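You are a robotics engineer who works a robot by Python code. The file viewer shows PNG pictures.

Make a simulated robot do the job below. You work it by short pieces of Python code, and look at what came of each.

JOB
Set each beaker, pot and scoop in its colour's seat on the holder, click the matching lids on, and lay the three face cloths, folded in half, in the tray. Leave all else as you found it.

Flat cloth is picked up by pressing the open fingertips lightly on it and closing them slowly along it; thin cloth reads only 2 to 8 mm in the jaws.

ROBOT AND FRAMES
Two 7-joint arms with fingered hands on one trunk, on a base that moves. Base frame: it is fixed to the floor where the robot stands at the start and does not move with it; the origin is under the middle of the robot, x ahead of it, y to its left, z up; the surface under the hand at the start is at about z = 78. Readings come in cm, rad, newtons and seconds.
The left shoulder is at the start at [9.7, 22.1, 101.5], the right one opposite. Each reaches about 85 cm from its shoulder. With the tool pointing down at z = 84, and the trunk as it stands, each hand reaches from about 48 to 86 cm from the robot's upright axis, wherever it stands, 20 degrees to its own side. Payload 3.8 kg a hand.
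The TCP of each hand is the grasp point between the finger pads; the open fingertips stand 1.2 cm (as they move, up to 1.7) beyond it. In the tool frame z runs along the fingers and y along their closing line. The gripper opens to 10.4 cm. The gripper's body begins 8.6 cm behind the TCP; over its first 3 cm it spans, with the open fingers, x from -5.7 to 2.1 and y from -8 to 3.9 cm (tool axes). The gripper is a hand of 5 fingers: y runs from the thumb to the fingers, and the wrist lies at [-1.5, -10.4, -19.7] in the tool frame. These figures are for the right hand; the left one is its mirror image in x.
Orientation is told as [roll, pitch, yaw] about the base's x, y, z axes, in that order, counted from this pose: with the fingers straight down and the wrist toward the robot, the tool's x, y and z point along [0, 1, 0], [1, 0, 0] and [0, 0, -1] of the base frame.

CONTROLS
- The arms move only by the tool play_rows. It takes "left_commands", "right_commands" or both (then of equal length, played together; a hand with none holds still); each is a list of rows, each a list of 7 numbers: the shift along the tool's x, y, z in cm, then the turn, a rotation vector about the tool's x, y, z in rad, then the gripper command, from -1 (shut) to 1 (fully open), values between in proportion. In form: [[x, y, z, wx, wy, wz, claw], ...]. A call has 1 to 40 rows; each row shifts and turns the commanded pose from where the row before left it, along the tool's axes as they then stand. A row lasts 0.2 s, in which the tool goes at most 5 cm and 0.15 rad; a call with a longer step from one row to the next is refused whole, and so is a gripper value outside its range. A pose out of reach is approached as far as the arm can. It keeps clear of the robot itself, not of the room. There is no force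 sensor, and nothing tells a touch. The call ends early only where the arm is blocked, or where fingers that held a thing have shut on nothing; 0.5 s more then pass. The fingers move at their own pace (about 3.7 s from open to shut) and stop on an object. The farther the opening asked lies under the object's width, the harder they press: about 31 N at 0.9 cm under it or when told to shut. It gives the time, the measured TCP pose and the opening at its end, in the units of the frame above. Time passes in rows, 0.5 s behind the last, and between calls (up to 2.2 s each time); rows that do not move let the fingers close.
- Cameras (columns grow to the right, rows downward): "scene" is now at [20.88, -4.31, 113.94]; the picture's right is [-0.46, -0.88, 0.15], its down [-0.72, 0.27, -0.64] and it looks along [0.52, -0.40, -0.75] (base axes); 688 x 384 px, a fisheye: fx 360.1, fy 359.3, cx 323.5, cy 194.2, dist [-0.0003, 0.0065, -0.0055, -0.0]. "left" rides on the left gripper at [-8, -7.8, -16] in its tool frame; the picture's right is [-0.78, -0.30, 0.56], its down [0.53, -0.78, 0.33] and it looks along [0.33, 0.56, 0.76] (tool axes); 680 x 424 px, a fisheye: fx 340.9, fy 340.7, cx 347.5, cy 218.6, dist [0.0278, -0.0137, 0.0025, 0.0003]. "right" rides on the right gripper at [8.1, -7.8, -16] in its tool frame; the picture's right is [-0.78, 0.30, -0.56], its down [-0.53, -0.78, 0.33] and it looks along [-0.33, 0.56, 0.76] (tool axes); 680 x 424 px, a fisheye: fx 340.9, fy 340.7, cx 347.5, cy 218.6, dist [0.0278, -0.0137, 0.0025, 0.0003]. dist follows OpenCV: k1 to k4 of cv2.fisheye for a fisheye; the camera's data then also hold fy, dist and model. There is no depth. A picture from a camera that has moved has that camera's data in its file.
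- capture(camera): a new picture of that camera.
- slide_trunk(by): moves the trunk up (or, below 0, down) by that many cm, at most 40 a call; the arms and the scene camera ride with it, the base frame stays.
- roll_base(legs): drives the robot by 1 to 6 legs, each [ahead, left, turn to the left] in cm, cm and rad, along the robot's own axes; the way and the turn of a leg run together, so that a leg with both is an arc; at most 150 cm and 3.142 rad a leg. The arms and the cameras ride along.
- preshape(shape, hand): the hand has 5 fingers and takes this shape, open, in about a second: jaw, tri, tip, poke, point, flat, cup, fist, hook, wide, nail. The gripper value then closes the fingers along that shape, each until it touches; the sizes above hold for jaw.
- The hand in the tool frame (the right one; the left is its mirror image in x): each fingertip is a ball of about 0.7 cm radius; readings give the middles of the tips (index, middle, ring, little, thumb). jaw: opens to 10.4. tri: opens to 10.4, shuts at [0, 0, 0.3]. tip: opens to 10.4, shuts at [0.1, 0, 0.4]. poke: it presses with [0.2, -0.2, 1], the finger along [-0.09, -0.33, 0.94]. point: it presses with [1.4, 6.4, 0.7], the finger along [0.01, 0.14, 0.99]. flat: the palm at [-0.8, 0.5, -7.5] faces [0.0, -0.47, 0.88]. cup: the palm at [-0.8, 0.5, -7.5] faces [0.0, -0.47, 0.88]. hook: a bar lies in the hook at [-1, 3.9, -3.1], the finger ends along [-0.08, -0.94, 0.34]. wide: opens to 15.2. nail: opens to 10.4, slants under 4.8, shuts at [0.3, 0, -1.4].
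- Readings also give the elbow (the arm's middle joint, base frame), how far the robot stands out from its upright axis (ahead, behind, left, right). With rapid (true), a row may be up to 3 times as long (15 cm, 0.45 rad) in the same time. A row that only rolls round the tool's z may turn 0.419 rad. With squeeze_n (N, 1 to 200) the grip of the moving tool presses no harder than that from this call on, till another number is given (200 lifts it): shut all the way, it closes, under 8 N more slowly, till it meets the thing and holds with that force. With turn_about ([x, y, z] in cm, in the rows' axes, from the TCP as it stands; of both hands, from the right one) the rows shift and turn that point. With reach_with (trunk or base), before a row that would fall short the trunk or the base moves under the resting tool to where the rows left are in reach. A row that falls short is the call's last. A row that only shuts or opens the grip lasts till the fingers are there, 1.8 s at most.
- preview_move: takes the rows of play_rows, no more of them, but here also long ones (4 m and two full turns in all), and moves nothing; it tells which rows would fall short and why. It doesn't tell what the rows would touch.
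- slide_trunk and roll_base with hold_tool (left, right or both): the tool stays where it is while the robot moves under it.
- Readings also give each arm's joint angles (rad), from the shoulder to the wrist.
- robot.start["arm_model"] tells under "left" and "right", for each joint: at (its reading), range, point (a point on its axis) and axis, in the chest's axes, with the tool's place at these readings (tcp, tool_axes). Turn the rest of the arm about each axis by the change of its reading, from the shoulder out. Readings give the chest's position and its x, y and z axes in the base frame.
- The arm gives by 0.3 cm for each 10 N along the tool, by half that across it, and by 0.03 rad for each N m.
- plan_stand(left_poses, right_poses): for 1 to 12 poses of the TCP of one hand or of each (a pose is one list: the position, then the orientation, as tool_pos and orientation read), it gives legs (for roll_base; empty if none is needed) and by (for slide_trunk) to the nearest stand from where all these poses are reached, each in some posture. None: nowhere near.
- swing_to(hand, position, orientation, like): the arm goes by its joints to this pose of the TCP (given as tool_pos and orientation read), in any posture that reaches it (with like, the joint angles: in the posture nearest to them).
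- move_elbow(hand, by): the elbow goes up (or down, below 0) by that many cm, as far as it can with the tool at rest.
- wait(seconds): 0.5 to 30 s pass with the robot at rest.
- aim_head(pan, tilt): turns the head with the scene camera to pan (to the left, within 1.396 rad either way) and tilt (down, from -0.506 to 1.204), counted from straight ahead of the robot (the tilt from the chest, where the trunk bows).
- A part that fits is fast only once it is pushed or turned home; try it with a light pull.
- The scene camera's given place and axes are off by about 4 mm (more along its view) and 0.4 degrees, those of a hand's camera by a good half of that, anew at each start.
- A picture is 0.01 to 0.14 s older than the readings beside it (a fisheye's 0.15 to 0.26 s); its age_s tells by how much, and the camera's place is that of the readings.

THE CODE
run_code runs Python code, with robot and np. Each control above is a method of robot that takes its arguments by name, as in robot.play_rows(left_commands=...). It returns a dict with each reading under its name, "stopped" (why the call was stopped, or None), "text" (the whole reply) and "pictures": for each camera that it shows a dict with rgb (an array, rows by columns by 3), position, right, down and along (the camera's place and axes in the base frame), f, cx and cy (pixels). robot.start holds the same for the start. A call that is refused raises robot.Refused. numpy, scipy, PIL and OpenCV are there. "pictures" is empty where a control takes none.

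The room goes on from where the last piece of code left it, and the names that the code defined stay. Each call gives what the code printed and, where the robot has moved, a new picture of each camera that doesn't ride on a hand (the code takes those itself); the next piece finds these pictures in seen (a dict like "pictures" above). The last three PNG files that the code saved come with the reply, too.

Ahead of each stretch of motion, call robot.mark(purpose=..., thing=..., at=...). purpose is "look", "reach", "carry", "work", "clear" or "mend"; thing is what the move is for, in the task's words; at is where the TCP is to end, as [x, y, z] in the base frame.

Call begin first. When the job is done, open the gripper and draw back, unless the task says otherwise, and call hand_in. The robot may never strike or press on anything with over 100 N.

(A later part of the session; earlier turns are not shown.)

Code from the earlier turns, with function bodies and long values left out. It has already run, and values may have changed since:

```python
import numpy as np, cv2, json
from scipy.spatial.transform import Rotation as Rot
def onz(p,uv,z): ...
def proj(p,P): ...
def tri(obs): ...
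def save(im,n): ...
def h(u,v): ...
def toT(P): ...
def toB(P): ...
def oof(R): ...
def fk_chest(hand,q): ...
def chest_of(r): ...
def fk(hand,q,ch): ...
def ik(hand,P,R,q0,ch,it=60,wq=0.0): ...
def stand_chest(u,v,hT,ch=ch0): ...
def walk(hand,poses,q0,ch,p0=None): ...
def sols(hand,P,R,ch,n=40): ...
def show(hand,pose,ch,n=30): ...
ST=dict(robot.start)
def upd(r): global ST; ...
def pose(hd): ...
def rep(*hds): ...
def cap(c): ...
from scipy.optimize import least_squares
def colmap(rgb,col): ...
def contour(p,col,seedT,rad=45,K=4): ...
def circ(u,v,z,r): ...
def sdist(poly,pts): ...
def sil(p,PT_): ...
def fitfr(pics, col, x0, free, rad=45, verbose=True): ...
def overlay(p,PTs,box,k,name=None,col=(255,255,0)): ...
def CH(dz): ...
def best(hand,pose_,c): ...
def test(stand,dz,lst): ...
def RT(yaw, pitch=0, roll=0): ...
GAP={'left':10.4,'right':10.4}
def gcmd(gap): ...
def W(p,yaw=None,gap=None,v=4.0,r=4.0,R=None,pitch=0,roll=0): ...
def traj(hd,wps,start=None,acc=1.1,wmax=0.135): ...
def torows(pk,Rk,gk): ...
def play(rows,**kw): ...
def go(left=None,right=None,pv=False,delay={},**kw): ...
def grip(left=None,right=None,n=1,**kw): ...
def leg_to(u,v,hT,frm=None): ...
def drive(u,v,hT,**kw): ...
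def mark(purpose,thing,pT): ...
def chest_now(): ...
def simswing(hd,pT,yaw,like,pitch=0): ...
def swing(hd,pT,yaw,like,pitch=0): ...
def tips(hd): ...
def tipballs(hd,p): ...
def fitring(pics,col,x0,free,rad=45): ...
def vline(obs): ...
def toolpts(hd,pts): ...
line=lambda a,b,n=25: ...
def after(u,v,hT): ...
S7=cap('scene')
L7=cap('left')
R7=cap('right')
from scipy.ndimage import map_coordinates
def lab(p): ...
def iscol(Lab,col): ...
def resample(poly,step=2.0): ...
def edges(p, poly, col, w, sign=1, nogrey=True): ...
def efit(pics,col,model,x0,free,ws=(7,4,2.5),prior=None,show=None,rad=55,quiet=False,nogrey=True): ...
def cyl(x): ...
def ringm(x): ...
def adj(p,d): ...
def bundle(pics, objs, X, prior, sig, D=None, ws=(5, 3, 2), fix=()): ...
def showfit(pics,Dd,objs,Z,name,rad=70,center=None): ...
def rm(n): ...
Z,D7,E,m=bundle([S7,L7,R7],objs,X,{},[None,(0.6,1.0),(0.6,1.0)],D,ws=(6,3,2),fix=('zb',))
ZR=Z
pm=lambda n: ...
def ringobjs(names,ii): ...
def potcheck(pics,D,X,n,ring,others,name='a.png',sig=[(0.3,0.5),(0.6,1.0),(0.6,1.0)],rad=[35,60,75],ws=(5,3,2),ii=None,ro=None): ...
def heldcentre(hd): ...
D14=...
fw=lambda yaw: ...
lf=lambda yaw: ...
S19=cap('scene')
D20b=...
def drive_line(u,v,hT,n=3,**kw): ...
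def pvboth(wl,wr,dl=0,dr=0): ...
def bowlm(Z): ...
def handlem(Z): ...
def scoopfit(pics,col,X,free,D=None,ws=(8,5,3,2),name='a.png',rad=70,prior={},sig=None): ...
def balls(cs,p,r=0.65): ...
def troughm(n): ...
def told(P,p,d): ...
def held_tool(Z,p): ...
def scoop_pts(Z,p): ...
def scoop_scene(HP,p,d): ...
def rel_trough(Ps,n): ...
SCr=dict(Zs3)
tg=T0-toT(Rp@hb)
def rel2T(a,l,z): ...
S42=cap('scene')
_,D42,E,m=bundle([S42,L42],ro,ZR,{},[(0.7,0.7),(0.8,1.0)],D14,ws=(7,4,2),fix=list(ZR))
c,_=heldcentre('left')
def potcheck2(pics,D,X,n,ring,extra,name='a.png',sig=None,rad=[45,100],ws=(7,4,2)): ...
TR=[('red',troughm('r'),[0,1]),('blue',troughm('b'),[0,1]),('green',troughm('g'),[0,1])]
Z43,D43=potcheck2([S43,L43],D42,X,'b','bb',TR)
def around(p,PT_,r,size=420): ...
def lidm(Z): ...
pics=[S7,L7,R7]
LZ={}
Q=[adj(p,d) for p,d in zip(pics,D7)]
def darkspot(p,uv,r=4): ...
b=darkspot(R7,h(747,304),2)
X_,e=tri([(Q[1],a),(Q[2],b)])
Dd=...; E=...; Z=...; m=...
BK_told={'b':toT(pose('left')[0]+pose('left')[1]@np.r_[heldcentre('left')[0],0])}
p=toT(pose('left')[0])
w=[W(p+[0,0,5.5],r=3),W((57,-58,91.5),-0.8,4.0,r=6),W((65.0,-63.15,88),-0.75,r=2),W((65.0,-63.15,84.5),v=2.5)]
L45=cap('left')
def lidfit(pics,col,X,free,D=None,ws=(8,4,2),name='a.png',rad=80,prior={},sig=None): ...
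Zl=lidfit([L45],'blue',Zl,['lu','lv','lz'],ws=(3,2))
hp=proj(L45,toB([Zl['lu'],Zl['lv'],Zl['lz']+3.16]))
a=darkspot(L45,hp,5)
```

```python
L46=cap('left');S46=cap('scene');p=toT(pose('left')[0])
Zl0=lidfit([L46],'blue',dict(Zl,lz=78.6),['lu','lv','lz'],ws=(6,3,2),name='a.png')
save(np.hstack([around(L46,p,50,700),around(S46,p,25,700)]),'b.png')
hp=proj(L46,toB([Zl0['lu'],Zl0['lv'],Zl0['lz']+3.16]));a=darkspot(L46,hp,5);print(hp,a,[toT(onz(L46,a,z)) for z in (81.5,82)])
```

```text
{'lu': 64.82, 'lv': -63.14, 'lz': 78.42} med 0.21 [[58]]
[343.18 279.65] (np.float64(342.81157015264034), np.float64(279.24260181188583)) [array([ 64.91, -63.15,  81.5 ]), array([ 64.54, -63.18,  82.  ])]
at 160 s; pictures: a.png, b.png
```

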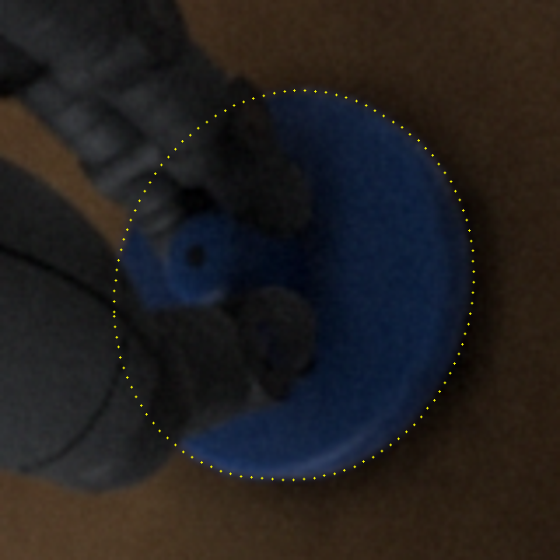

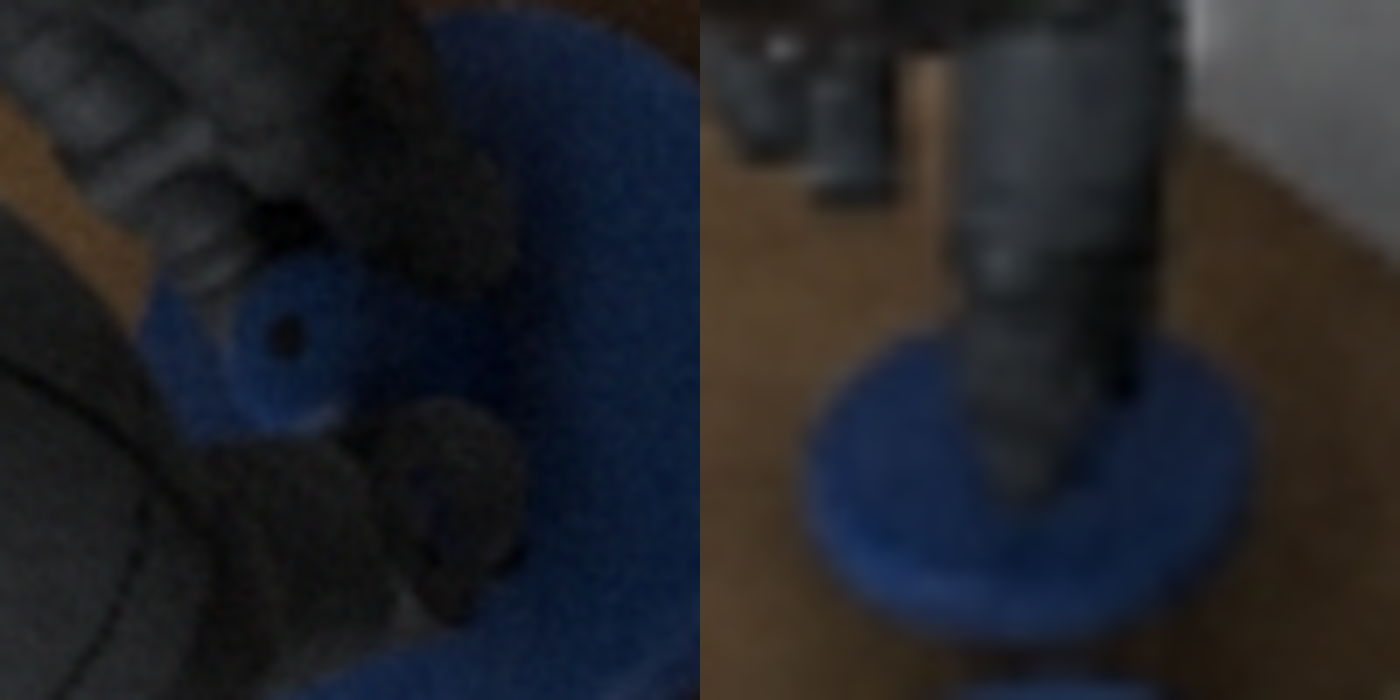

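```python
mark('carry','blue lid',(45.75,-51.45,90))
c=heldcentre('left')[0];tg=BK_told['b']-c[0]*lf(-0.85)-c[1]*fw(-0.85);tg[2]=0;print(tg)
go(left=[W(p+[0,0,12.5],r=5),W(tg+[0,0,95],-0.85,r=2),W(tg+[0,0,93.6],v=1.5)]);rep('left')
S47=cap('scene');L47=cap('left');R47=cap('right')
save(np.hstack([around(S47,[45.8,-51.5,88],50,560),around(L47,[45.5,-51.8,88],110,560),around(R47,[45.8,-51.5,88],60,560)]),'b.png')
```

```text
[ 45.62 -51.62   0.  ]
!! off left [ 0.07  0.02 -0.4 ]
t 163.4 base T [  7.6  -19.89] -0.752 chest z 116.99 out [55.0, 35.0, 43.0, 48.0]
left T [ 45.69 -51.6   93.2 ] rpy 0.000 -0.002 -0.846 gap 0.46 elbow [ 54.04 -13.02 111.99] q [ 1.5   0.63 -1.48  1.99  0.8  -1.42  1.29]
at 163 s; pictures: scene, b.png
```

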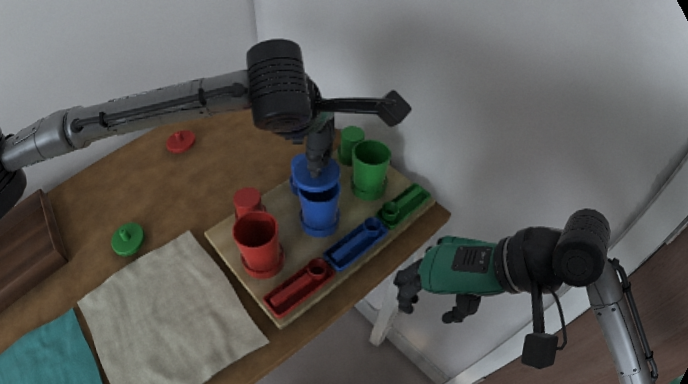

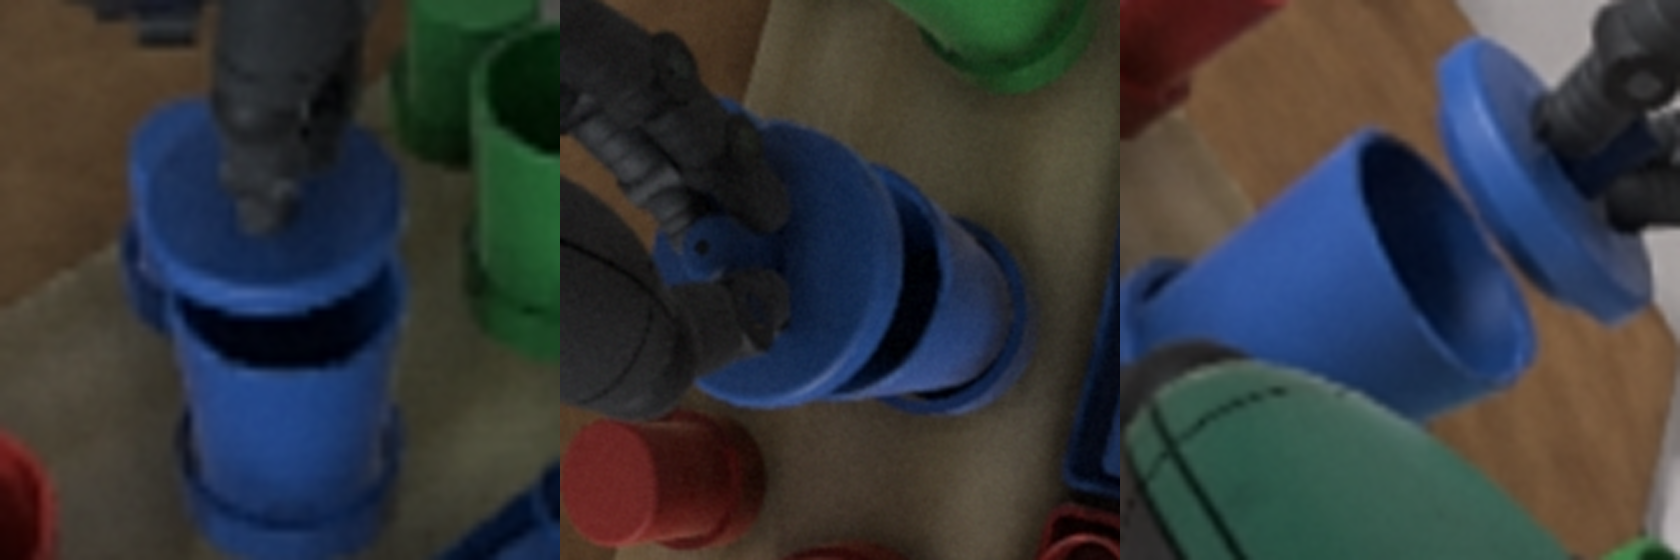

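```python
def edges2(p,poly,w,occ=(),kind='sil',col=None):
    P,n=resample(poly,1.5);keep=np.ones(len(P),bool)
    for o in occ: keep&=sdist(o,P)>w*0.5+1.5
    t=np.arange(-w-3,w+3.01,0.25);X=P[:,None,:]+t[None,:,None]*n[:,None,:];Lb=lab(p);H,W_=Lb.shape[:2]
    keep&=(X[...,0].min(1)>1)&(X[...,0].max(1)<W_-2)&(X[...,1].min(1)>1)&(X[...,1].max(1)<H-2)
    V=np.stack([map_coordinates(Lb[...,k],[X[...,1],X[...,0]],order=1,mode='nearest') for k in range(3)],-1)
    dV=V[:,4:]-V[:,:-4];tt=t[2:-2]
    G=np.linalg.norm(dV*[0.9,1,1],axis=2)
    if kind=='hole': G=G*(dV[...,0]>0)
    G0=G;G=G*(np.abs(tt)<=w)*np.exp(-0.5*(tt/(1.3*w))**2);i=G.argmax(1);out=[]
    for j in np.where(keep)[0]:
        k=i[j]+2
        if G[j,i[j]]<3 or abs(t[k])>=w: continue
        vin=V[j,max(0,k-9)];vo=V[j,min(len(t)-1,k+(9 if kind=='sil' else 4))]
        if kind=='sil':
            if not iscol(vin,col): continue
            if np.hypot(vo[1],vo[2])<4 and 10<vo[0]<45: continue
        else:
            if vin[0]>13 or not iscol(vo,col): continue
        ii=i[j];d=0
        if 0<ii<len(tt)-1:
            den=G0[j,ii-1]-2*G0[j,ii]+G0[j,ii+1];d=np.clip(0.5*(G0[j,ii-1]-G0[j,ii+1])/den,-1,1) if den<-1e-6 else 0
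        out.append(P[j]+(t[k]+0.25*d)*n[j])
    return np.array(out).reshape(-1,2)
def lidm2(Z):
    R=Rot.from_rotvec([-Z['ltv']*0.1,Z['ltu']*0.1,0]).as_matrix();c=0.1
    return np.vstack([circ(0,0,-Z['ph'],Z['pr']),circ(0,0,0,Z['lr']-c),circ(0,0,c,Z['lr']),circ(0,0,Z['lh']-c,Z['lr']),circ(0,0,Z['lh'],Z['lr']-c)])@R.T+[Z['lu'],Z['lv'],Z['lz']]
def bkm(Z):
    R=Rot.from_rotvec([-Z['ktv']*0.1,Z['ktu']*0.1,0]).as_matrix()
    return np.vstack([circ(0,0,0,Z['kr']),circ(0,0,-6.0,Z['kr']-6.0*Z['ks']*0.1)])@R.T+[Z['ku'],Z['kv'],Z['kz']]
def holem(Z):
    R=Rot.from_rotvec([-Z['ktv']*0.1,Z['ktu']*0.1,0]).as_matrix()
    return circ(0,0,0,Z['ki'])@R.T+[Z['ku'],Z['kv'],Z['kz']]
def bundle2(pics,objs,X,free,prior,sig,D,ws=(5,3,2)):
    # objs: (colour, model, picture indices, kind, occluding models)
    for p in pics: lab(p)
    X0=dict(X);keys=list(free);fr=[i for i,s in enumerate(sig) if s];D0=D.copy()
    def unpack(y):
        Z=dict(X);Z.update(zip(keys,y[:len(keys)]));Dd=D.copy();Dd[fr]=y[len(keys):].reshape(-1,6);return Z,Dd
    y=np.r_[[X[k] for k in keys],D[fr].ravel()]
    for w in ws:
        Z,Dd=unpack(y);Q=[adj(p,d) for p,d in zip(pics,Dd)]
        E=[[ (edges(Q[i],sil(Q[i],m(Z)),c,w) if kind=='old' else edges2(Q[i],sil(Q[i],m(Z)),w,[sil(Q[i],o(Z)) for o in occ],kind,c)) for i in ii] for c,m,ii,kind,occ in objs]
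        def res(y):
            Z,Dd=unpack(y);Q=[adj(p,d) for p,d in zip(pics,Dd)];r=[]
            for (c,m,ii,_,_),Es in zip(objs,E):
                M=m(Z);r+=[sdist(sil(Q[i],M),e) for i,e in zip(ii,Es) if len(e)]
            r=np.concatenate(r);f=max(0.35,w/6);r=np.sign(r)*f*np.sqrt(np.log1p((r/f)**2))*0.6
            return np.r_[r,[(Z[k]-X0[k])/s for k,s in prior.items() if k in keys],np.concatenate([(Dd[i]-D0[i])/np.repeat(sig[i],3) for i in fr]) if fr else []]
        def jac(y):
            r0=res(y);return np.stack([(res(y+0.003*np.eye(len(y))[k])-r0)/0.003 for k in range(len(y))],1)
        s=least_squares(res,y,jac=jac,max_nfev=15);y=s.x
    Z,Dd=unpack(y);return Z,Dd,E,np.median(np.abs(s.fun))/0.6
def lidfoot(Z): return circ(Z['ku'],Z['kv'],Z['kz']-6.0,2.9)
def lidcheck(pics,D,X,n,free,name='a.png',ws=(5,3,2),rad=[35,80,55],sig=None,prior=None,refs=None):
    col={'r':'red','b':'blue','g':'green'}[n];ii=list(range(len(pics)))
    objs=[(col,lidm2,ii,'sil',[]),(col,bkm,ii,'sil',[lidm2,lidfoot]),(col,holem,ii,'hole',[lidm2])]+[(c,m,i_,'old',[]) for c,m,i_ in (TR if refs is None else refs)]
    pr={'ktu':0.05,'ktv':0.05,'ltu':0.5,'ltv':0.5,'lr':0.1,'kr':0.1,'ki':0.1,'ph':0.2,'pr':0.1,'lh':0.2,'ks':0.2};pr.update(prior or {})
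    Z,Dd,E,m=bundle2(pics,objs,X,free,pr,sig or [(0.1,0.2),(0.4,0.6),(0.6,0.8)][:len(pics)],D,ws)
    print('lid minus rim: du %.2f dv %.2f, disc above rim %.2f, lid tilt %.3f %.3f, med %.2f'%(Z['lu']-Z['ku'],Z['lv']-Z['kv'],Z['lz']-Z['kz'],Z['ltu']*0.1,Z['ltv']*0.1,m),[[len(e) for e in Es] for Es in E[:3]]);print({k:round(float(Z[k]),2) for k in free})
    if name: showfit(pics,Dd,[o[:3] for o in objs[:3]],Z,name,rad=rad,center=[Z['ku'],Z['kv'],Z['kz']+1])
    return Z,Dd
_,DR,E,m=bundle([R47],[('red',troughm('r'),[0]),('red',rm('rb'),[0])],ZR,{},[(0.6,0.8)],D20b[2:],ws=(6,3,2),fix=list(ZR));print(DR)
XL=dict(ZR,lu=45.9,lv=-51.3,lz=91.0,lh=0.95,lr=3.43,ph=0.4,pr=2.95,ltu=0.,ltv=0.,ku=45.85,kv=-51.45,kz=87.9,kr=3.28,ki=3.07,ks=0.9,ktu=0.,ktv=0.)
POSE=['lu','lv','lz','ltu','ltv','ku','kv','kz']
TR3=TR+[('red',troughm('r'),[2])]
Z47,D47=lidcheck([S47,L47,R47],np.vstack([D43,DR]),XL,'b',POSE,ws=(8,5,3),refs=TR3)
Z47,D47=lidcheck([S47,L47,R47],D47,Z47,'b',POSE+['lr','lh','ph','pr','kr','ki','ks'],ws=(3,2),refs=TR3);print(D47)
```

```text
[[-0.71 -0.2  -0.42  0.37  0.36 -0.42]]
lid minus rim: du 0.16 dv 0.15, disc above rim 2.57, lid tilt 0.033 0.045, med 0.27 [[60, 137, 77], [18, 27, 67], [29, 62, 31]]
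{'lu': 46.13, 'lv': -51.33, 'lz': 90.51, 'ltu': 0.33, 'ltv': 0.45, 'ku': 45.97, 'kv': -51.48, 'kz': 87.95}
lid minus rim: du 0.15 dv 0.16, disc above rim 2.59, lid tilt 0.029 0.049, med 0.22 [[60, 138, 77], [22, 36, 70], [30, 67, 32]]
{'lu': 46.23, 'lv': -51.33, 'lz': 90.39, 'ltu': 0.29, 'ltv': 0.49, 'ku': 46.08, 'kv': -51.48, 'kz': 87.8, 'lr': 3.44, 'lh': 0.94, 'ph': 0.38, 'pr': 2.94, 'kr': 3.35, 'ki': 3.08, 'ks': 0.86}
[[ 0.03  0.07  0.02 -0.02  0.15  0.37]
 [ 0.48  0.5  -0.52  0.07  0.3  -1.29]
 [ 0.13 -0.03 -0.75  1.36  1.09 -0.5 ]]
at 163 s; pictures: a.png
```

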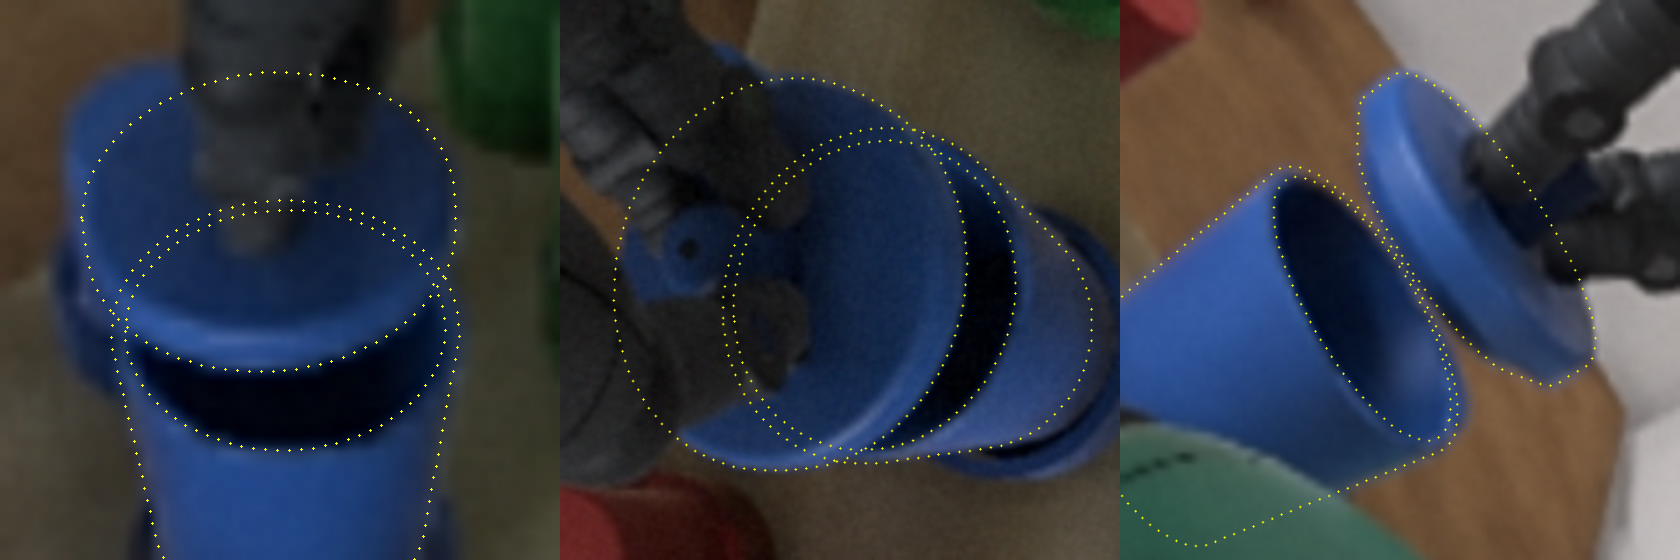

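```python
def lidmove(Z,gap,k=0.85,v=0.8):
    P,R=pose('left');c=P+np.array([0,0,-2.3])
    dR=Rot.from_rotvec(toB([Z['ltv']*0.1*k,-Z['ltu']*0.1*k,0])).as_matrix()
    d=toB([Z['ku']-Z['lu'],Z['kv']-Z['lv'],gap-(Z['lz']-Z['kz'])])
    P1=c+d+dR@(P-c);P2=P1.copy();P2[2]=P[2]*0.4+P1[2]*0.6
    go(left=[W(toT(P2),R=dR@R,v=v,r=0.3),W(toT(P1),v=v)]);rep('left')
    return dict(Z,lu=Z['ku'],lv=Z['kv'],lz=Z['kz']+gap,ltu=Z['ltu']*(1-k),ltv=Z['ltv']*(1-k))
Zn=lidmove(Z47,0.8)
S48=cap('scene');L48=cap('left');R48=cap('right')
Z48,D48=lidcheck([S48,L48,R48],D47,Zn,'b',POSE,ws=(3,2),refs=TR3,prior={'ku':0.05,'kv':0.05,'kz':0.05},sig=[(0.03,0.05),(0.2,0.4),(0.03,0.05)])
```

```text
t 164.5 base T [  7.6  -19.89] -0.752 chest z 116.99 out [55.0, 35.0, 42.0, 48.0]
left T [ 45.38 -51.89  91.43] rpy 0.044 0.014 -0.848 gap 0.49 elbow [ 53.61 -14.22 111.38] q [ 1.49  0.58 -1.51  1.95  0.78 -1.44  1.29]
lid minus rim: du 0.02 dv -0.03, disc above rim 0.79, lid tilt -0.005 -0.002, med 0.23 [[59, 128, 81], [12, 12, 47], [0, 0, 41]]
{'lu': 46.1, 'lv': -51.51, 'lz': 88.59, 'ltu': -0.05, 'ltv': -0.02, 'ku': 46.08, 'kv': -51.49, 'kz': 87.79}
at 164 s; pictures: scene, a.png
```

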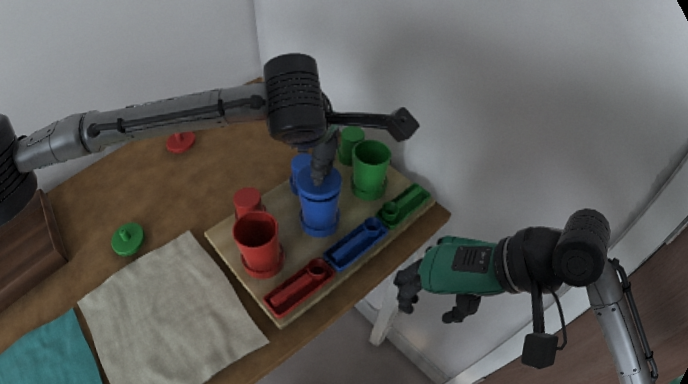

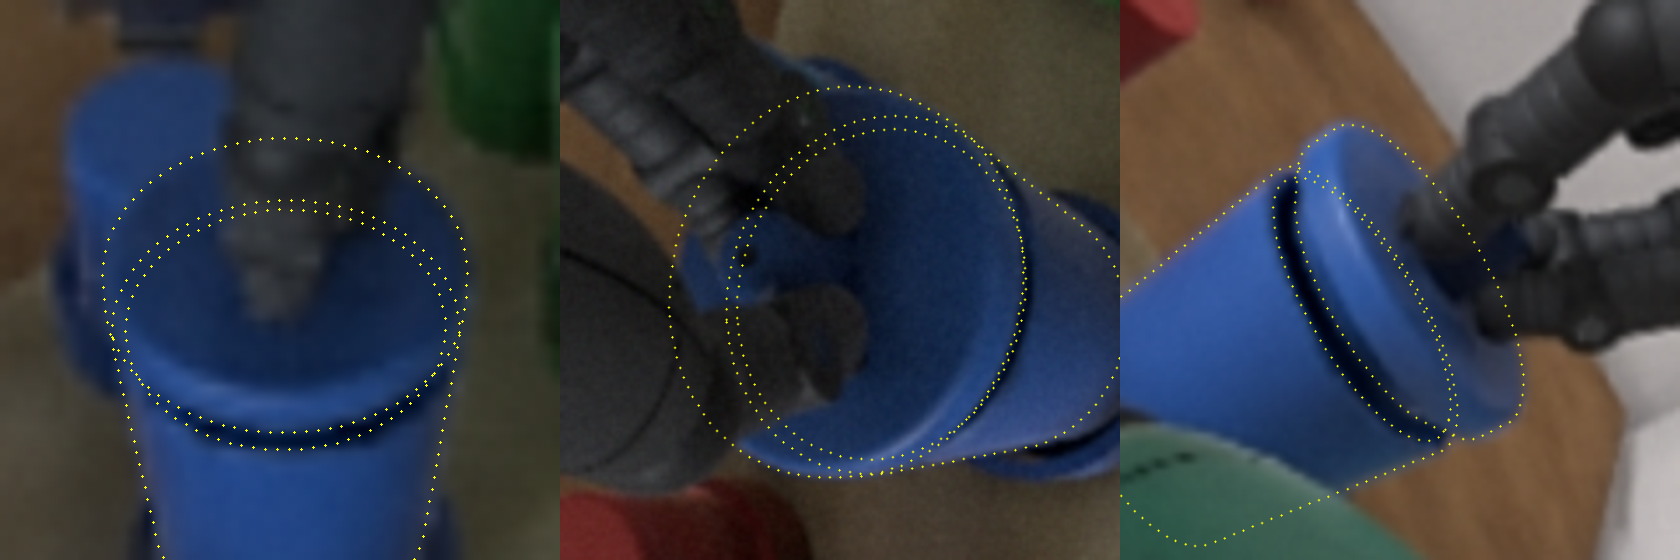

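```python
def vert(hd,dz,n,lat=(0,0),**kw):
    P,R=pose(hd);d=R.T@toB([lat[0],lat[1],dz])/n
    return play({hd:[[float(d[0]),float(d[1]),float(d[2]),0,0,0,gcmd(GAP[hd])]]*n},**kw)
mark('work','blue lid',(45.38,-51.89,90.6))
z0=pose('left')[0][2]
vert('left',-1.1,3,lat=(-0.02,0.02),squeeze_n=20);rep('left');print('sunk',z0-pose('left')[0][2],ST['left_fingertips'])
S49=cap('scene');L49=cap('left');R49=cap('right')
Z49,D49=lidcheck([S49,L49,R49],D48,dict(Z48,lz=88.0),'b',POSE,ws=(3,2),refs=TR3,prior={'ku':0.05,'kv':0.05,'kz':0.05},sig=[(0.03,0.05),(0.2,0.4),(0.03,0.05)])
save(np.hstack([around(R48,[46,-51.5,88],40,560),around(R49,[46,-51.5,88],40,560)]),'b.png')
```

```text
t 165.4 base T [  7.6  -19.89] -0.752 chest z 117.02 out [55.0, 35.0, 42.0, 48.0]
left T [ 45.43 -51.86  90.71] rpy 0.044 0.008 -0.847 gap 0.4 elbow [ 53.48 -14.2  110.99] q [ 1.47  0.58 -1.52  1.94  0.75 -1.43  1.29]
sunk 0.7200000000000131 [[-0.92, 0.3, 0.19], [1.08, 1.3, 0.56], [2.44, -0.42, -6.58], [3.65, -0.59, -7.08], [-0.06, -0.94, 0.23]]
lid minus rim: du 0.17 dv -0.07, disc above rim -0.01, lid tilt 0.002 -0.016, med 0.23 [[30, 71, 41], [6, 9, 38], [0, 0, 0]]
{'lu': 46.26, 'lv': -51.56, 'lz': 87.79, 'ltu': 0.02, 'ltv': -0.16, 'ku': 46.08, 'kv': -51.49, 'kz': 87.79}
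at 166 s; pictures: scene, a.png, b.png
```

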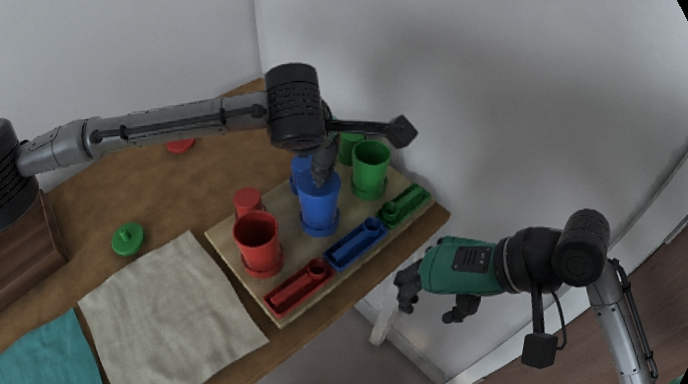

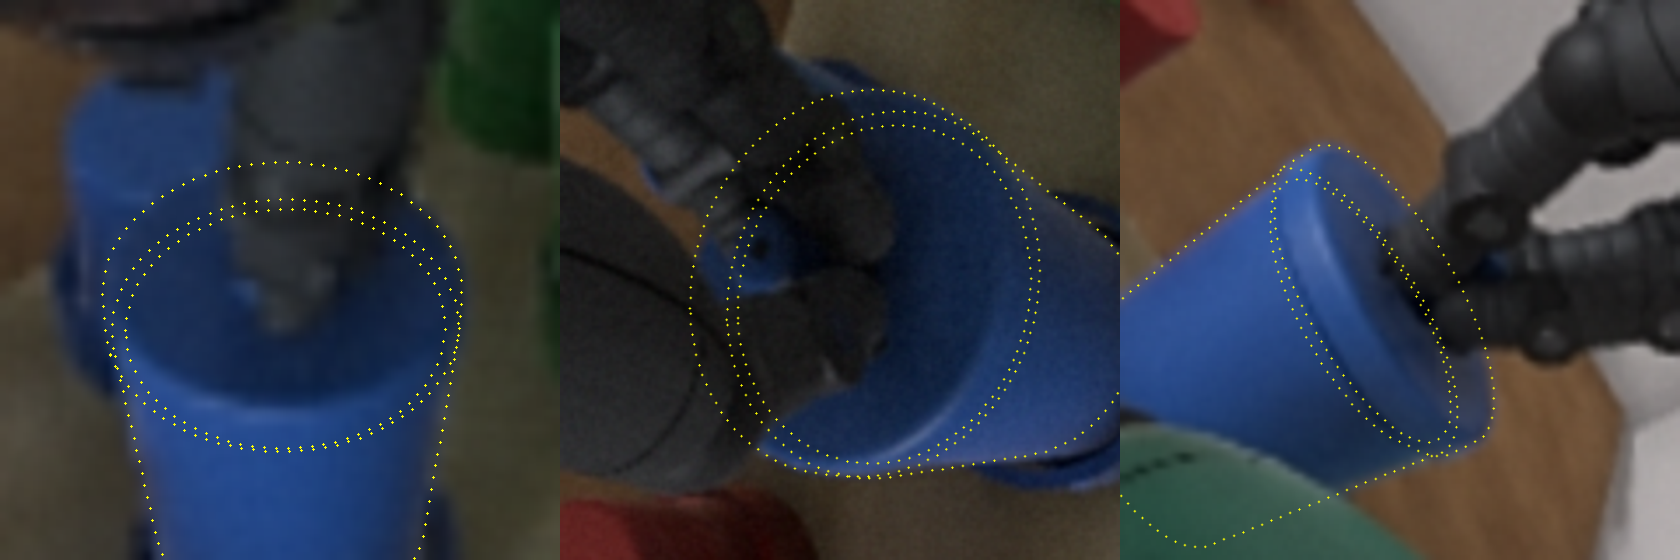

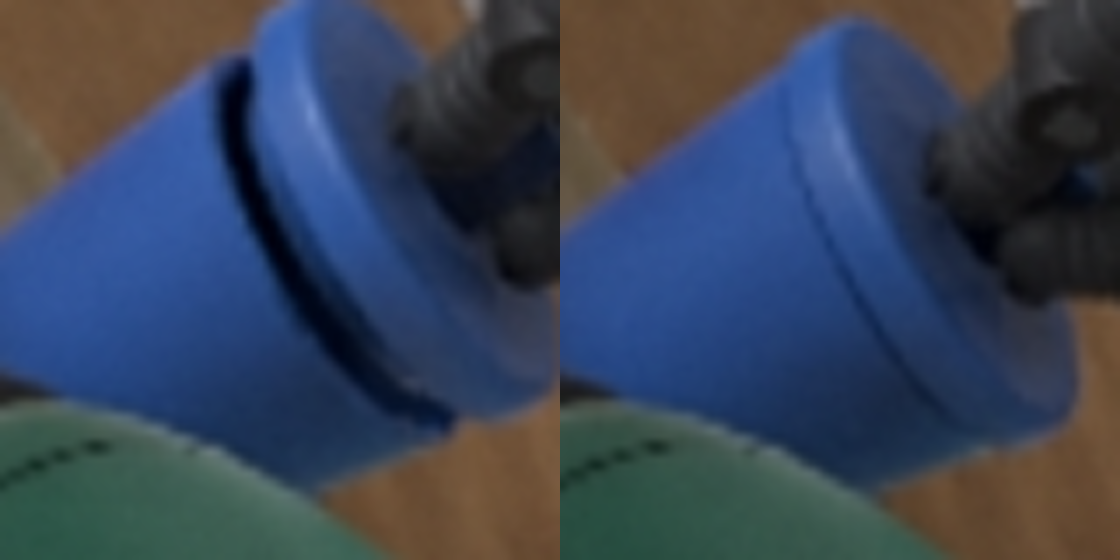

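```python
z1=pose('left')[0][2]
vert('left',-0.9,3,squeeze_n=10);rep('left');print('sunk',z1-pose('left')[0][2],ST['left_fingertips'])
S50=cap('scene');L50=cap('left');R50=cap('right')
Z50,D50=lidcheck([S50,L50,R50],D49,dict(Z49),'b',POSE,ws=(3,2),refs=TR3,prior={'ku':0.1,'kv':0.1,'kz':0.05},sig=[(0.03,0.05),(0.2,0.4),(0.03,0.05)])
save(np.hstack([around(R49,[46,-51.5,88],40,560),around(R50,[46,-51.5,88],40,560)]),'b.png')
```

```text
t 166.5 base T [  7.59 -19.88] -0.752 chest z 116.89 out [55.0, 35.0, 41.0, 48.0]
left T [ 45.23 -51.89  90.51] rpy 0.040 0.005 -0.846 gap 0.59 elbow [ 53.53 -14.3  111.21] q [ 1.49  0.58 -1.54  1.94  0.76 -1.41  1.31]
sunk 0.19999999999998863 [[-0.8, 0.15, 0.2], [1.01, 1.2, 0.5], [2.44, -0.42, -6.58], [3.65, -0.59, -7.08], [0.09, -1.11, 0.2]]
lid minus rim: du 0.05 dv -0.03, disc above rim -0.11, lid tilt 0.005 -0.012, med 0.23 [[30, 68, 44], [9, 3, 35], [0, 0, 0]]
{'lu': 46.15, 'lv': -51.48, 'lz': 87.69, 'ltu': 0.05, 'ltv': -0.12, 'ku': 46.1, 'kv': -51.45, 'kz': 87.79}
at 167 s; pictures: scene, a.png, b.png
```

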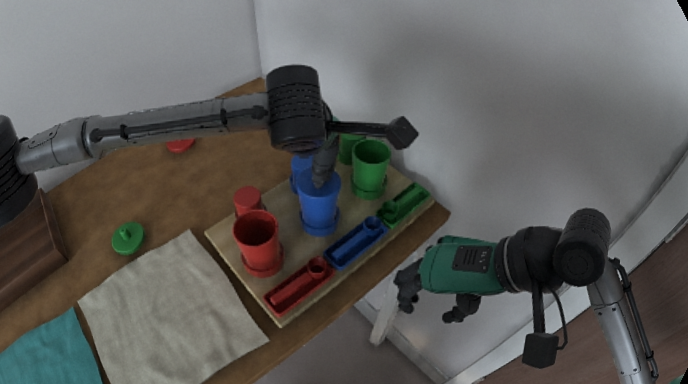

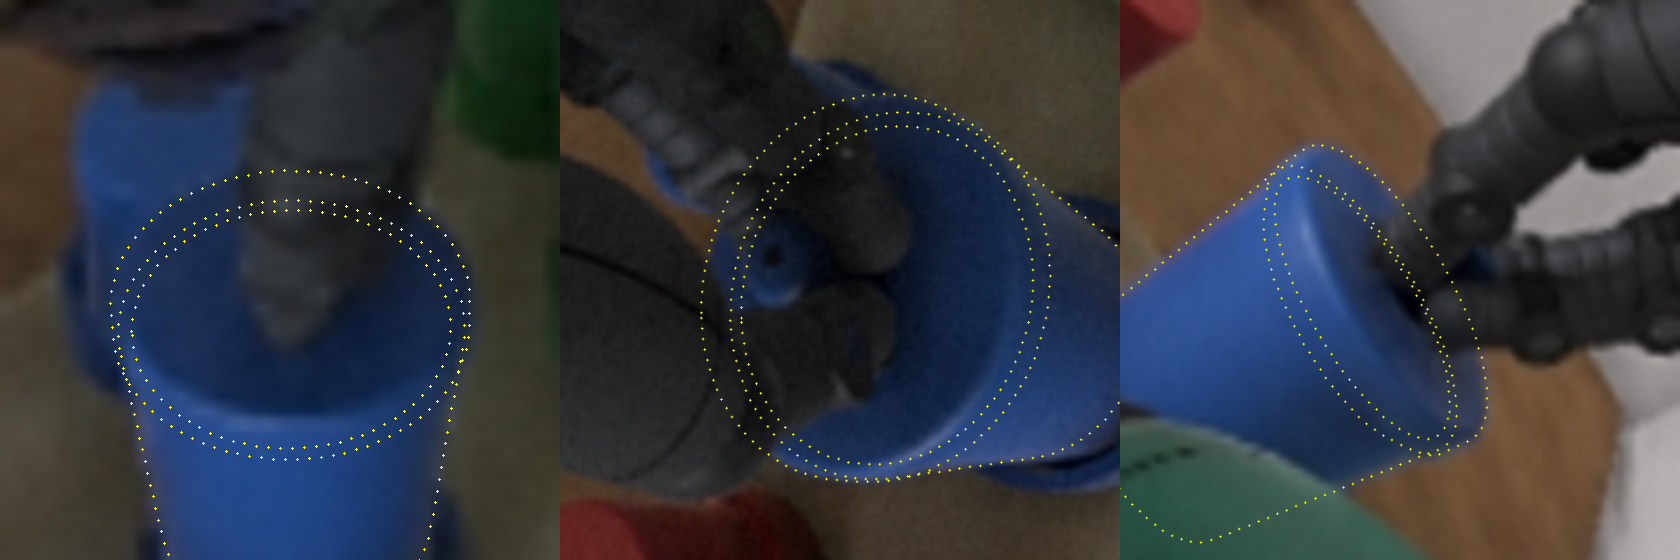

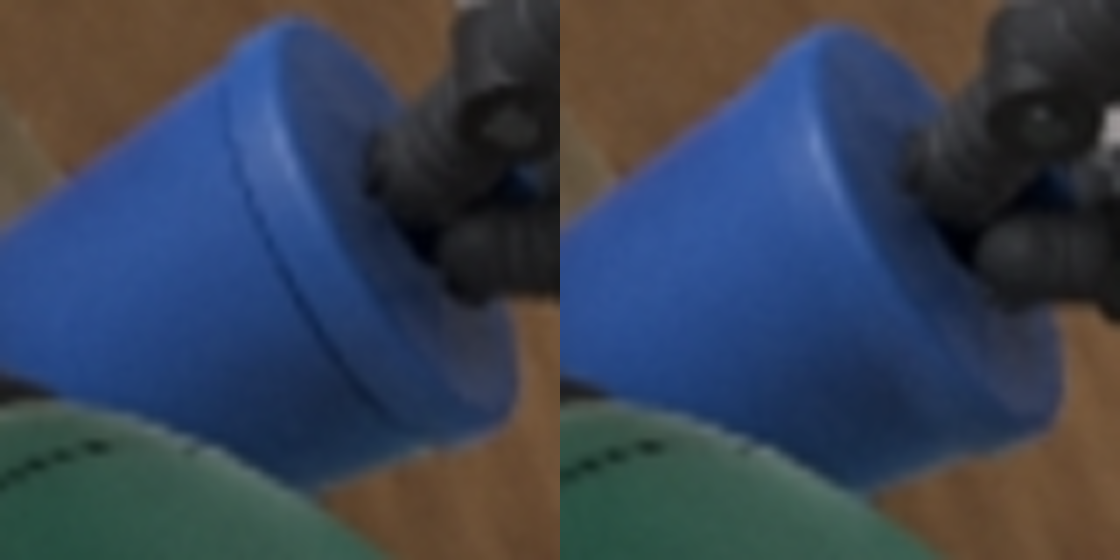

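```python
vert('left',1.75,4);rep('left');print(ST['left_fingertips'])
S51=cap('scene');L51=cap('left');R51=cap('right')
save(np.vstack([np.hstack([around(a,[46,-51.5,86],50,500),around(b,[46,-51.5,85],40,500),around(c,[45.5,-51.8,84],90,500)]) for a,b,c in ((R50,S50,L50),(R51,S51,L51))]),'b.png')
```

```text
t 167.6 base T [  7.61 -19.89] -0.752 chest z 116.87 out [55.0, 35.0, 42.0, 48.0]
left T [ 45.48 -51.85  91.12] rpy 0.044 0.014 -0.848 gap 0.43 elbow [ 53.62 -14.23 111.53] q [ 1.5   0.58 -1.52  1.95  0.78 -1.43  1.29]
[[-0.85, 0.29, 0.18], [0.94, 1.38, 0.64], [2.44, -0.42, -6.58], [3.65, -0.59, -7.08], [0.11, -1.02, 0.24]]
at 168 s; pictures: scene, b.png
```

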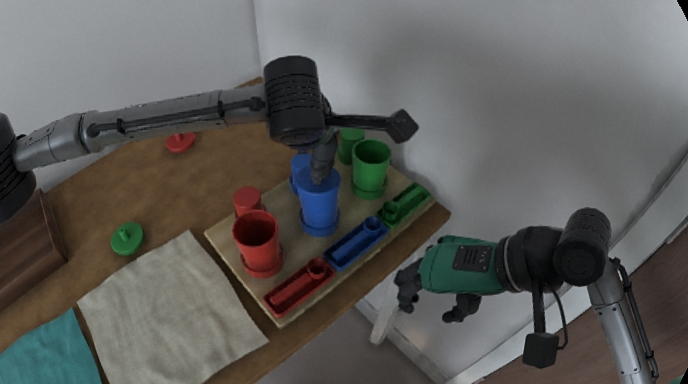

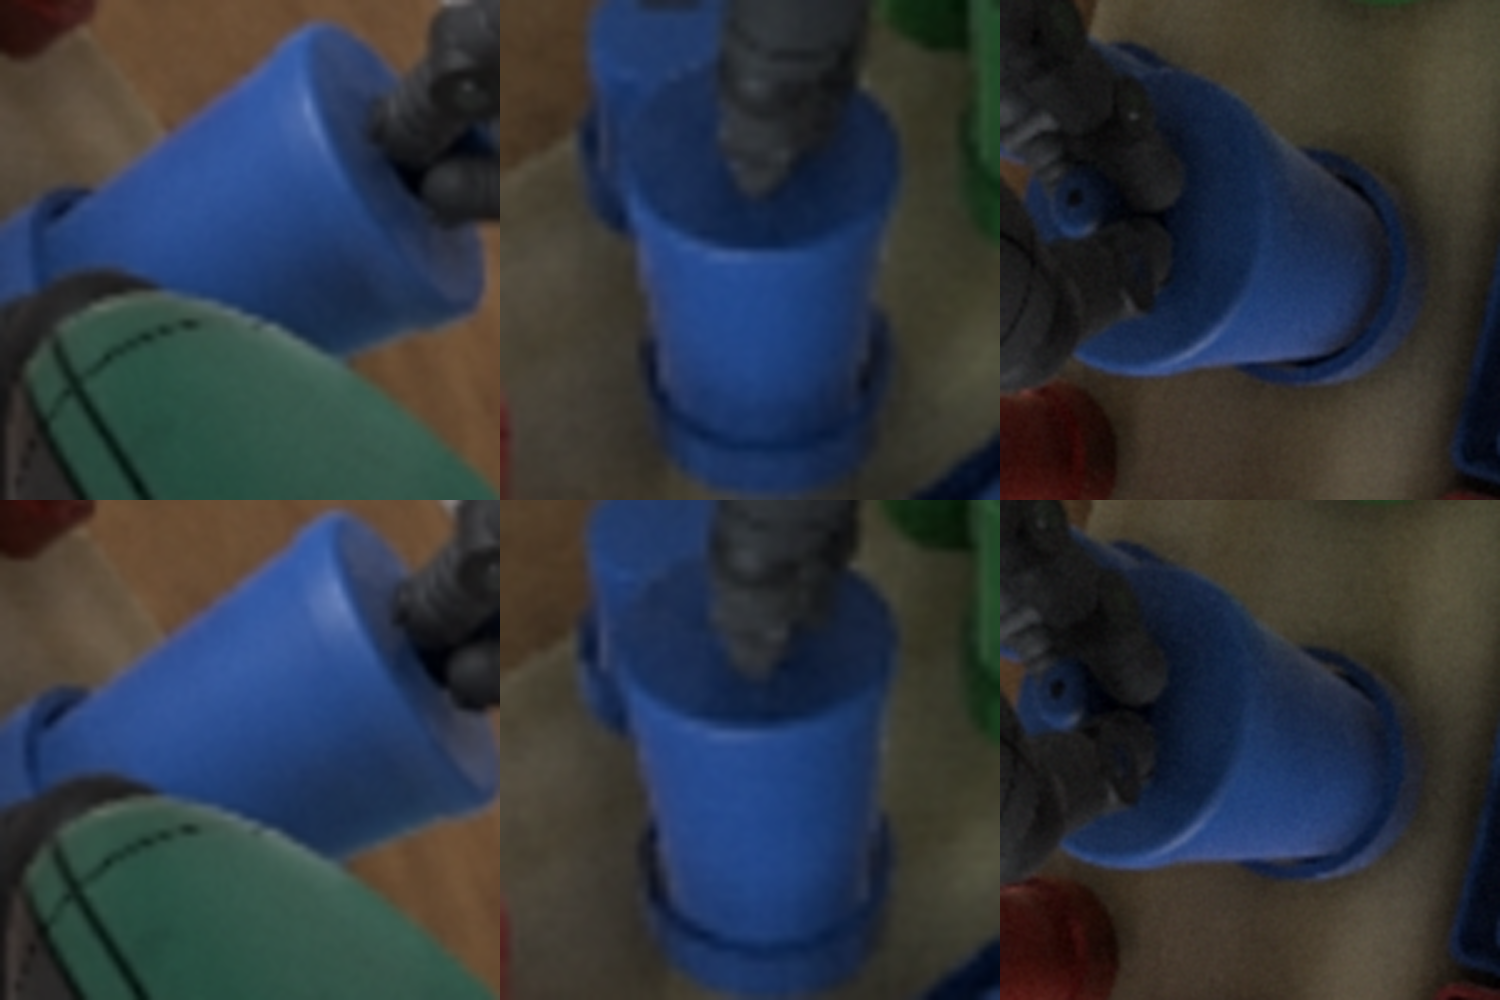

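```python
vert('left',-0.6,2);rep('left')
mark('clear','blue lid',(45.5,-51.9,94))
grip(left=3.6)
p=toT(pose('left')[0])
mark('reach','green lid',(65.2,-21.9,81.15))
w=[W(p+[0,0,4],r=2),W((57,-36,93.5),-0.65,4.0,r=8),W((65.2,-21.9,88.5),-0.5,r=3),W((65.2,-21.9,84.5),v=2.5)]
go(left=w,pv=True);go(left=w);rep('left')
L52=cap('left');S52=cap('scene');R52=cap('right')
LID=dict(lr=3.44,lh=0.94)
Zl=lidfit([L52],'green',dict(LID,lu=65.2,lv=-21.9,lz=78.7),['lu','lv'])
Zl2=lidfit([L52],'green',Zl,['lu','lv','lz'],ws=(3,2))
save(np.hstack([around(R52,[46,-51.5,86],50,500),around(S52,[46,-51.5,85],40,500)]),'b.png')
```

```text
t 168.8 base T [  7.6  -19.89] -0.752 chest z 116.88 out [55.0, 35.0, 42.0, 48.0]
left T [ 45.37 -51.84  90.76] rpy 0.043 0.012 -0.848 gap 0.49 elbow [ 53.64 -14.24 111.3 ] q [ 1.49  0.58 -1.53  1.95  0.77 -1.42  1.3 ]
left 15 every row is in reach
left fingertips at the last pose, as now bent (base frame): [[50.1, -50.5, 84.3], [51.6, -49.4, 84.3], [51.0, -45.9, 90.2], [51.9, -45.1, 91.0], [47.8, -45.8, 84.4]]
t 173.9 base T [  7.6  -19.89] -0.752 chest z 116.98 out [50.0, 35.0, 58.0, 48.0]
left T [ 65.18 -21.89  84.64] rpy 0.002 -0.004 -0.503 gap 4.03 elbow [ 46.81  13.65 116.  ] q [ 1.24  1.62 -1.52  2.17  0.72 -0.87  1.16]
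{'lu': 64.91, 'lv': -22.27} med 0.21 [[136]]
{'lu': 64.9, 'lv': -22.27, 'lz': 78.72} med 0.22 [[136]]
at 174 s; pictures: scene, a.png, b.png
```

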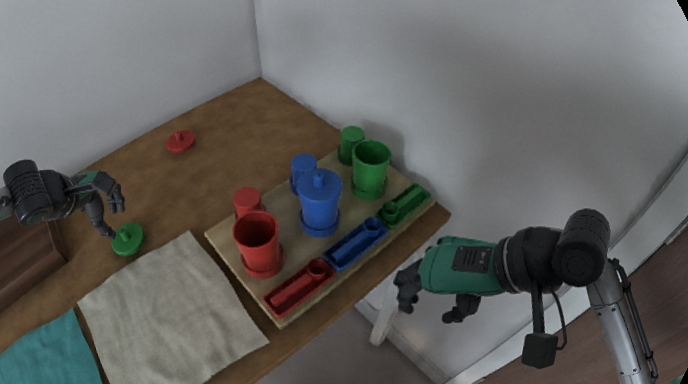

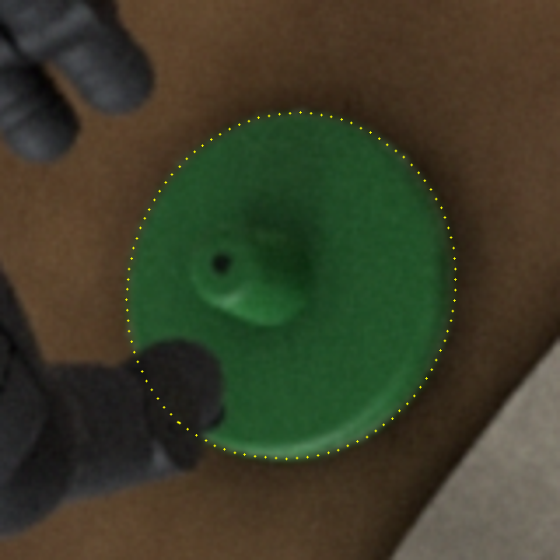

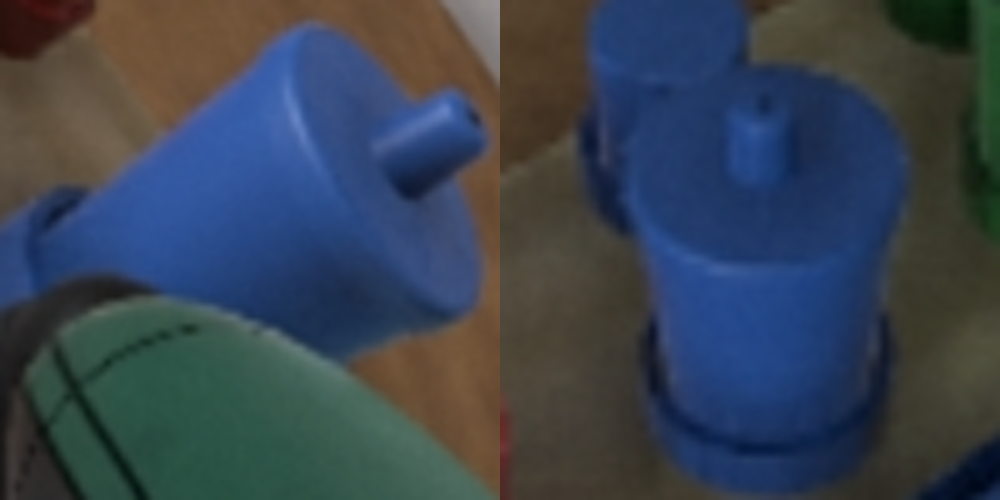

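```python
def rimfit(p,d,n,ku,kv):
    col={'r':'red','b':'blue','g':'green'}[n]
    X=dict(Z48,ku=ku,kv=kv);objs=[(col,bkm,[0],'sil',[lidfoot]),(col,holem,[0],'hole',[])]+[(c,m,[0],'old',[]) for c,m,_ in TR]
    Z,Dd,E,m=bundle2([p],objs,X,['ku','kv'],{},[(0.03,0.05)],np.array([d]),(5,3,2));print(n,'rim',round(Z['ku'],2),round(Z['kv'],2),m,[[len(e) for e in Es] for Es in E[:2]]);return Z
Kg=rimfit(S52,D48[0],'g',46.1,-63.4);Kr=rimfit(S52,D48[0],'r',45.6,-39.5)
t=np.array([64.9,-22.27,0])+0.13*lf(-0.5)
go(left=[W(t+[0,0,83.3],v=1.2,r=0.5),W(t+[0,0,81.15],v=1.2)]);rep('left')
grip(left=0,squeeze_n=8);rep('left');print(ST['left_fingertips'],heldcentre('left'))
L53=cap('left');p=toT(pose('left')[0])
save(around(L53,p,60,600),'a.png')
assert 1.1<heldcentre('left')[1]<1.6
mark('carry','green lid',(Kg['ku']-0.5,Kg['kv']-0.1,90.8))
c=heldcentre('left')[0];tg=np.array([Kg['ku']-0.48,Kg['kv']-0.07,0])-c[0]*lf(-0.9)-c[1]*fw(-0.9);print(tg)
w=[W(p+[0,0,10],r=5),W((57,-50,96),-0.8,r=8),W(tg+[0,0,95.5],-0.9,r=2),W(tg+[0,0,93.3],v=1.5)]
go(left=w);rep('left')
S54=cap('scene');L54=cap('left');R54=cap('right')
save(np.hstack([around(S54,[46,-63.4,88],45,560),around(L54,[45.6,-63.6,88],110,560),around(R54,[46,-63.4,88],60,560)]),'b.png')
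```

```text
g rim 46.19 -63.5 0.22974494058403655 [[32], [33]]
r rim 45.87 -39.48 0.2296806616062326 [[61], [39]]
t 175.2 base T [  7.6  -19.89] -0.752 chest z 116.98 out [50.0, 35.0, 58.0, 48.0]
left T [ 65.05 -22.14  81.14] rpy 0.004 -0.004 -0.501 gap 4.03 elbow [ 47.73  12.67 115.02] q [ 1.18  1.56 -1.56  2.11  0.61 -0.82  1.25]
t 177.3 base T [  7.6  -19.89] -0.752 chest z 116.98 out [48.0, 35.0, 58.0, 48.0]
left T [ 65.03 -22.12  81.21] rpy 0.004 -0.004 -0.501 gap 0.76 elbow [ 47.73  12.67 115.02] q [ 1.18  1.56 -1.56  2.12  0.61 -0.82  1.25]
[[-0.78, 1.21, 0.39], [0.81, 0.83, 0.39], [2.5, -0.68, -5.98], [3.62, -0.78, -6.54], [-0.08, -1.35, 0.3]] (array([-0.23, -0.02]), np.float64(1.342675995335062))
[ 45.9  -63.44   0.  ]
t 181.3 base T [  7.6  -19.89] -0.752 chest z 116.96 out [63.0, 35.0, 34.0, 48.0]
left T [ 46.01 -63.55  93.22] rpy -0.002 0.003 -0.900 gap 0.69 elbow [ 49.84 -22.81 112.42] q [ 1.54  0.27 -1.48  1.46  0.85 -1.29  1.11]
at 181 s; pictures: scene, a.png, b.png
```

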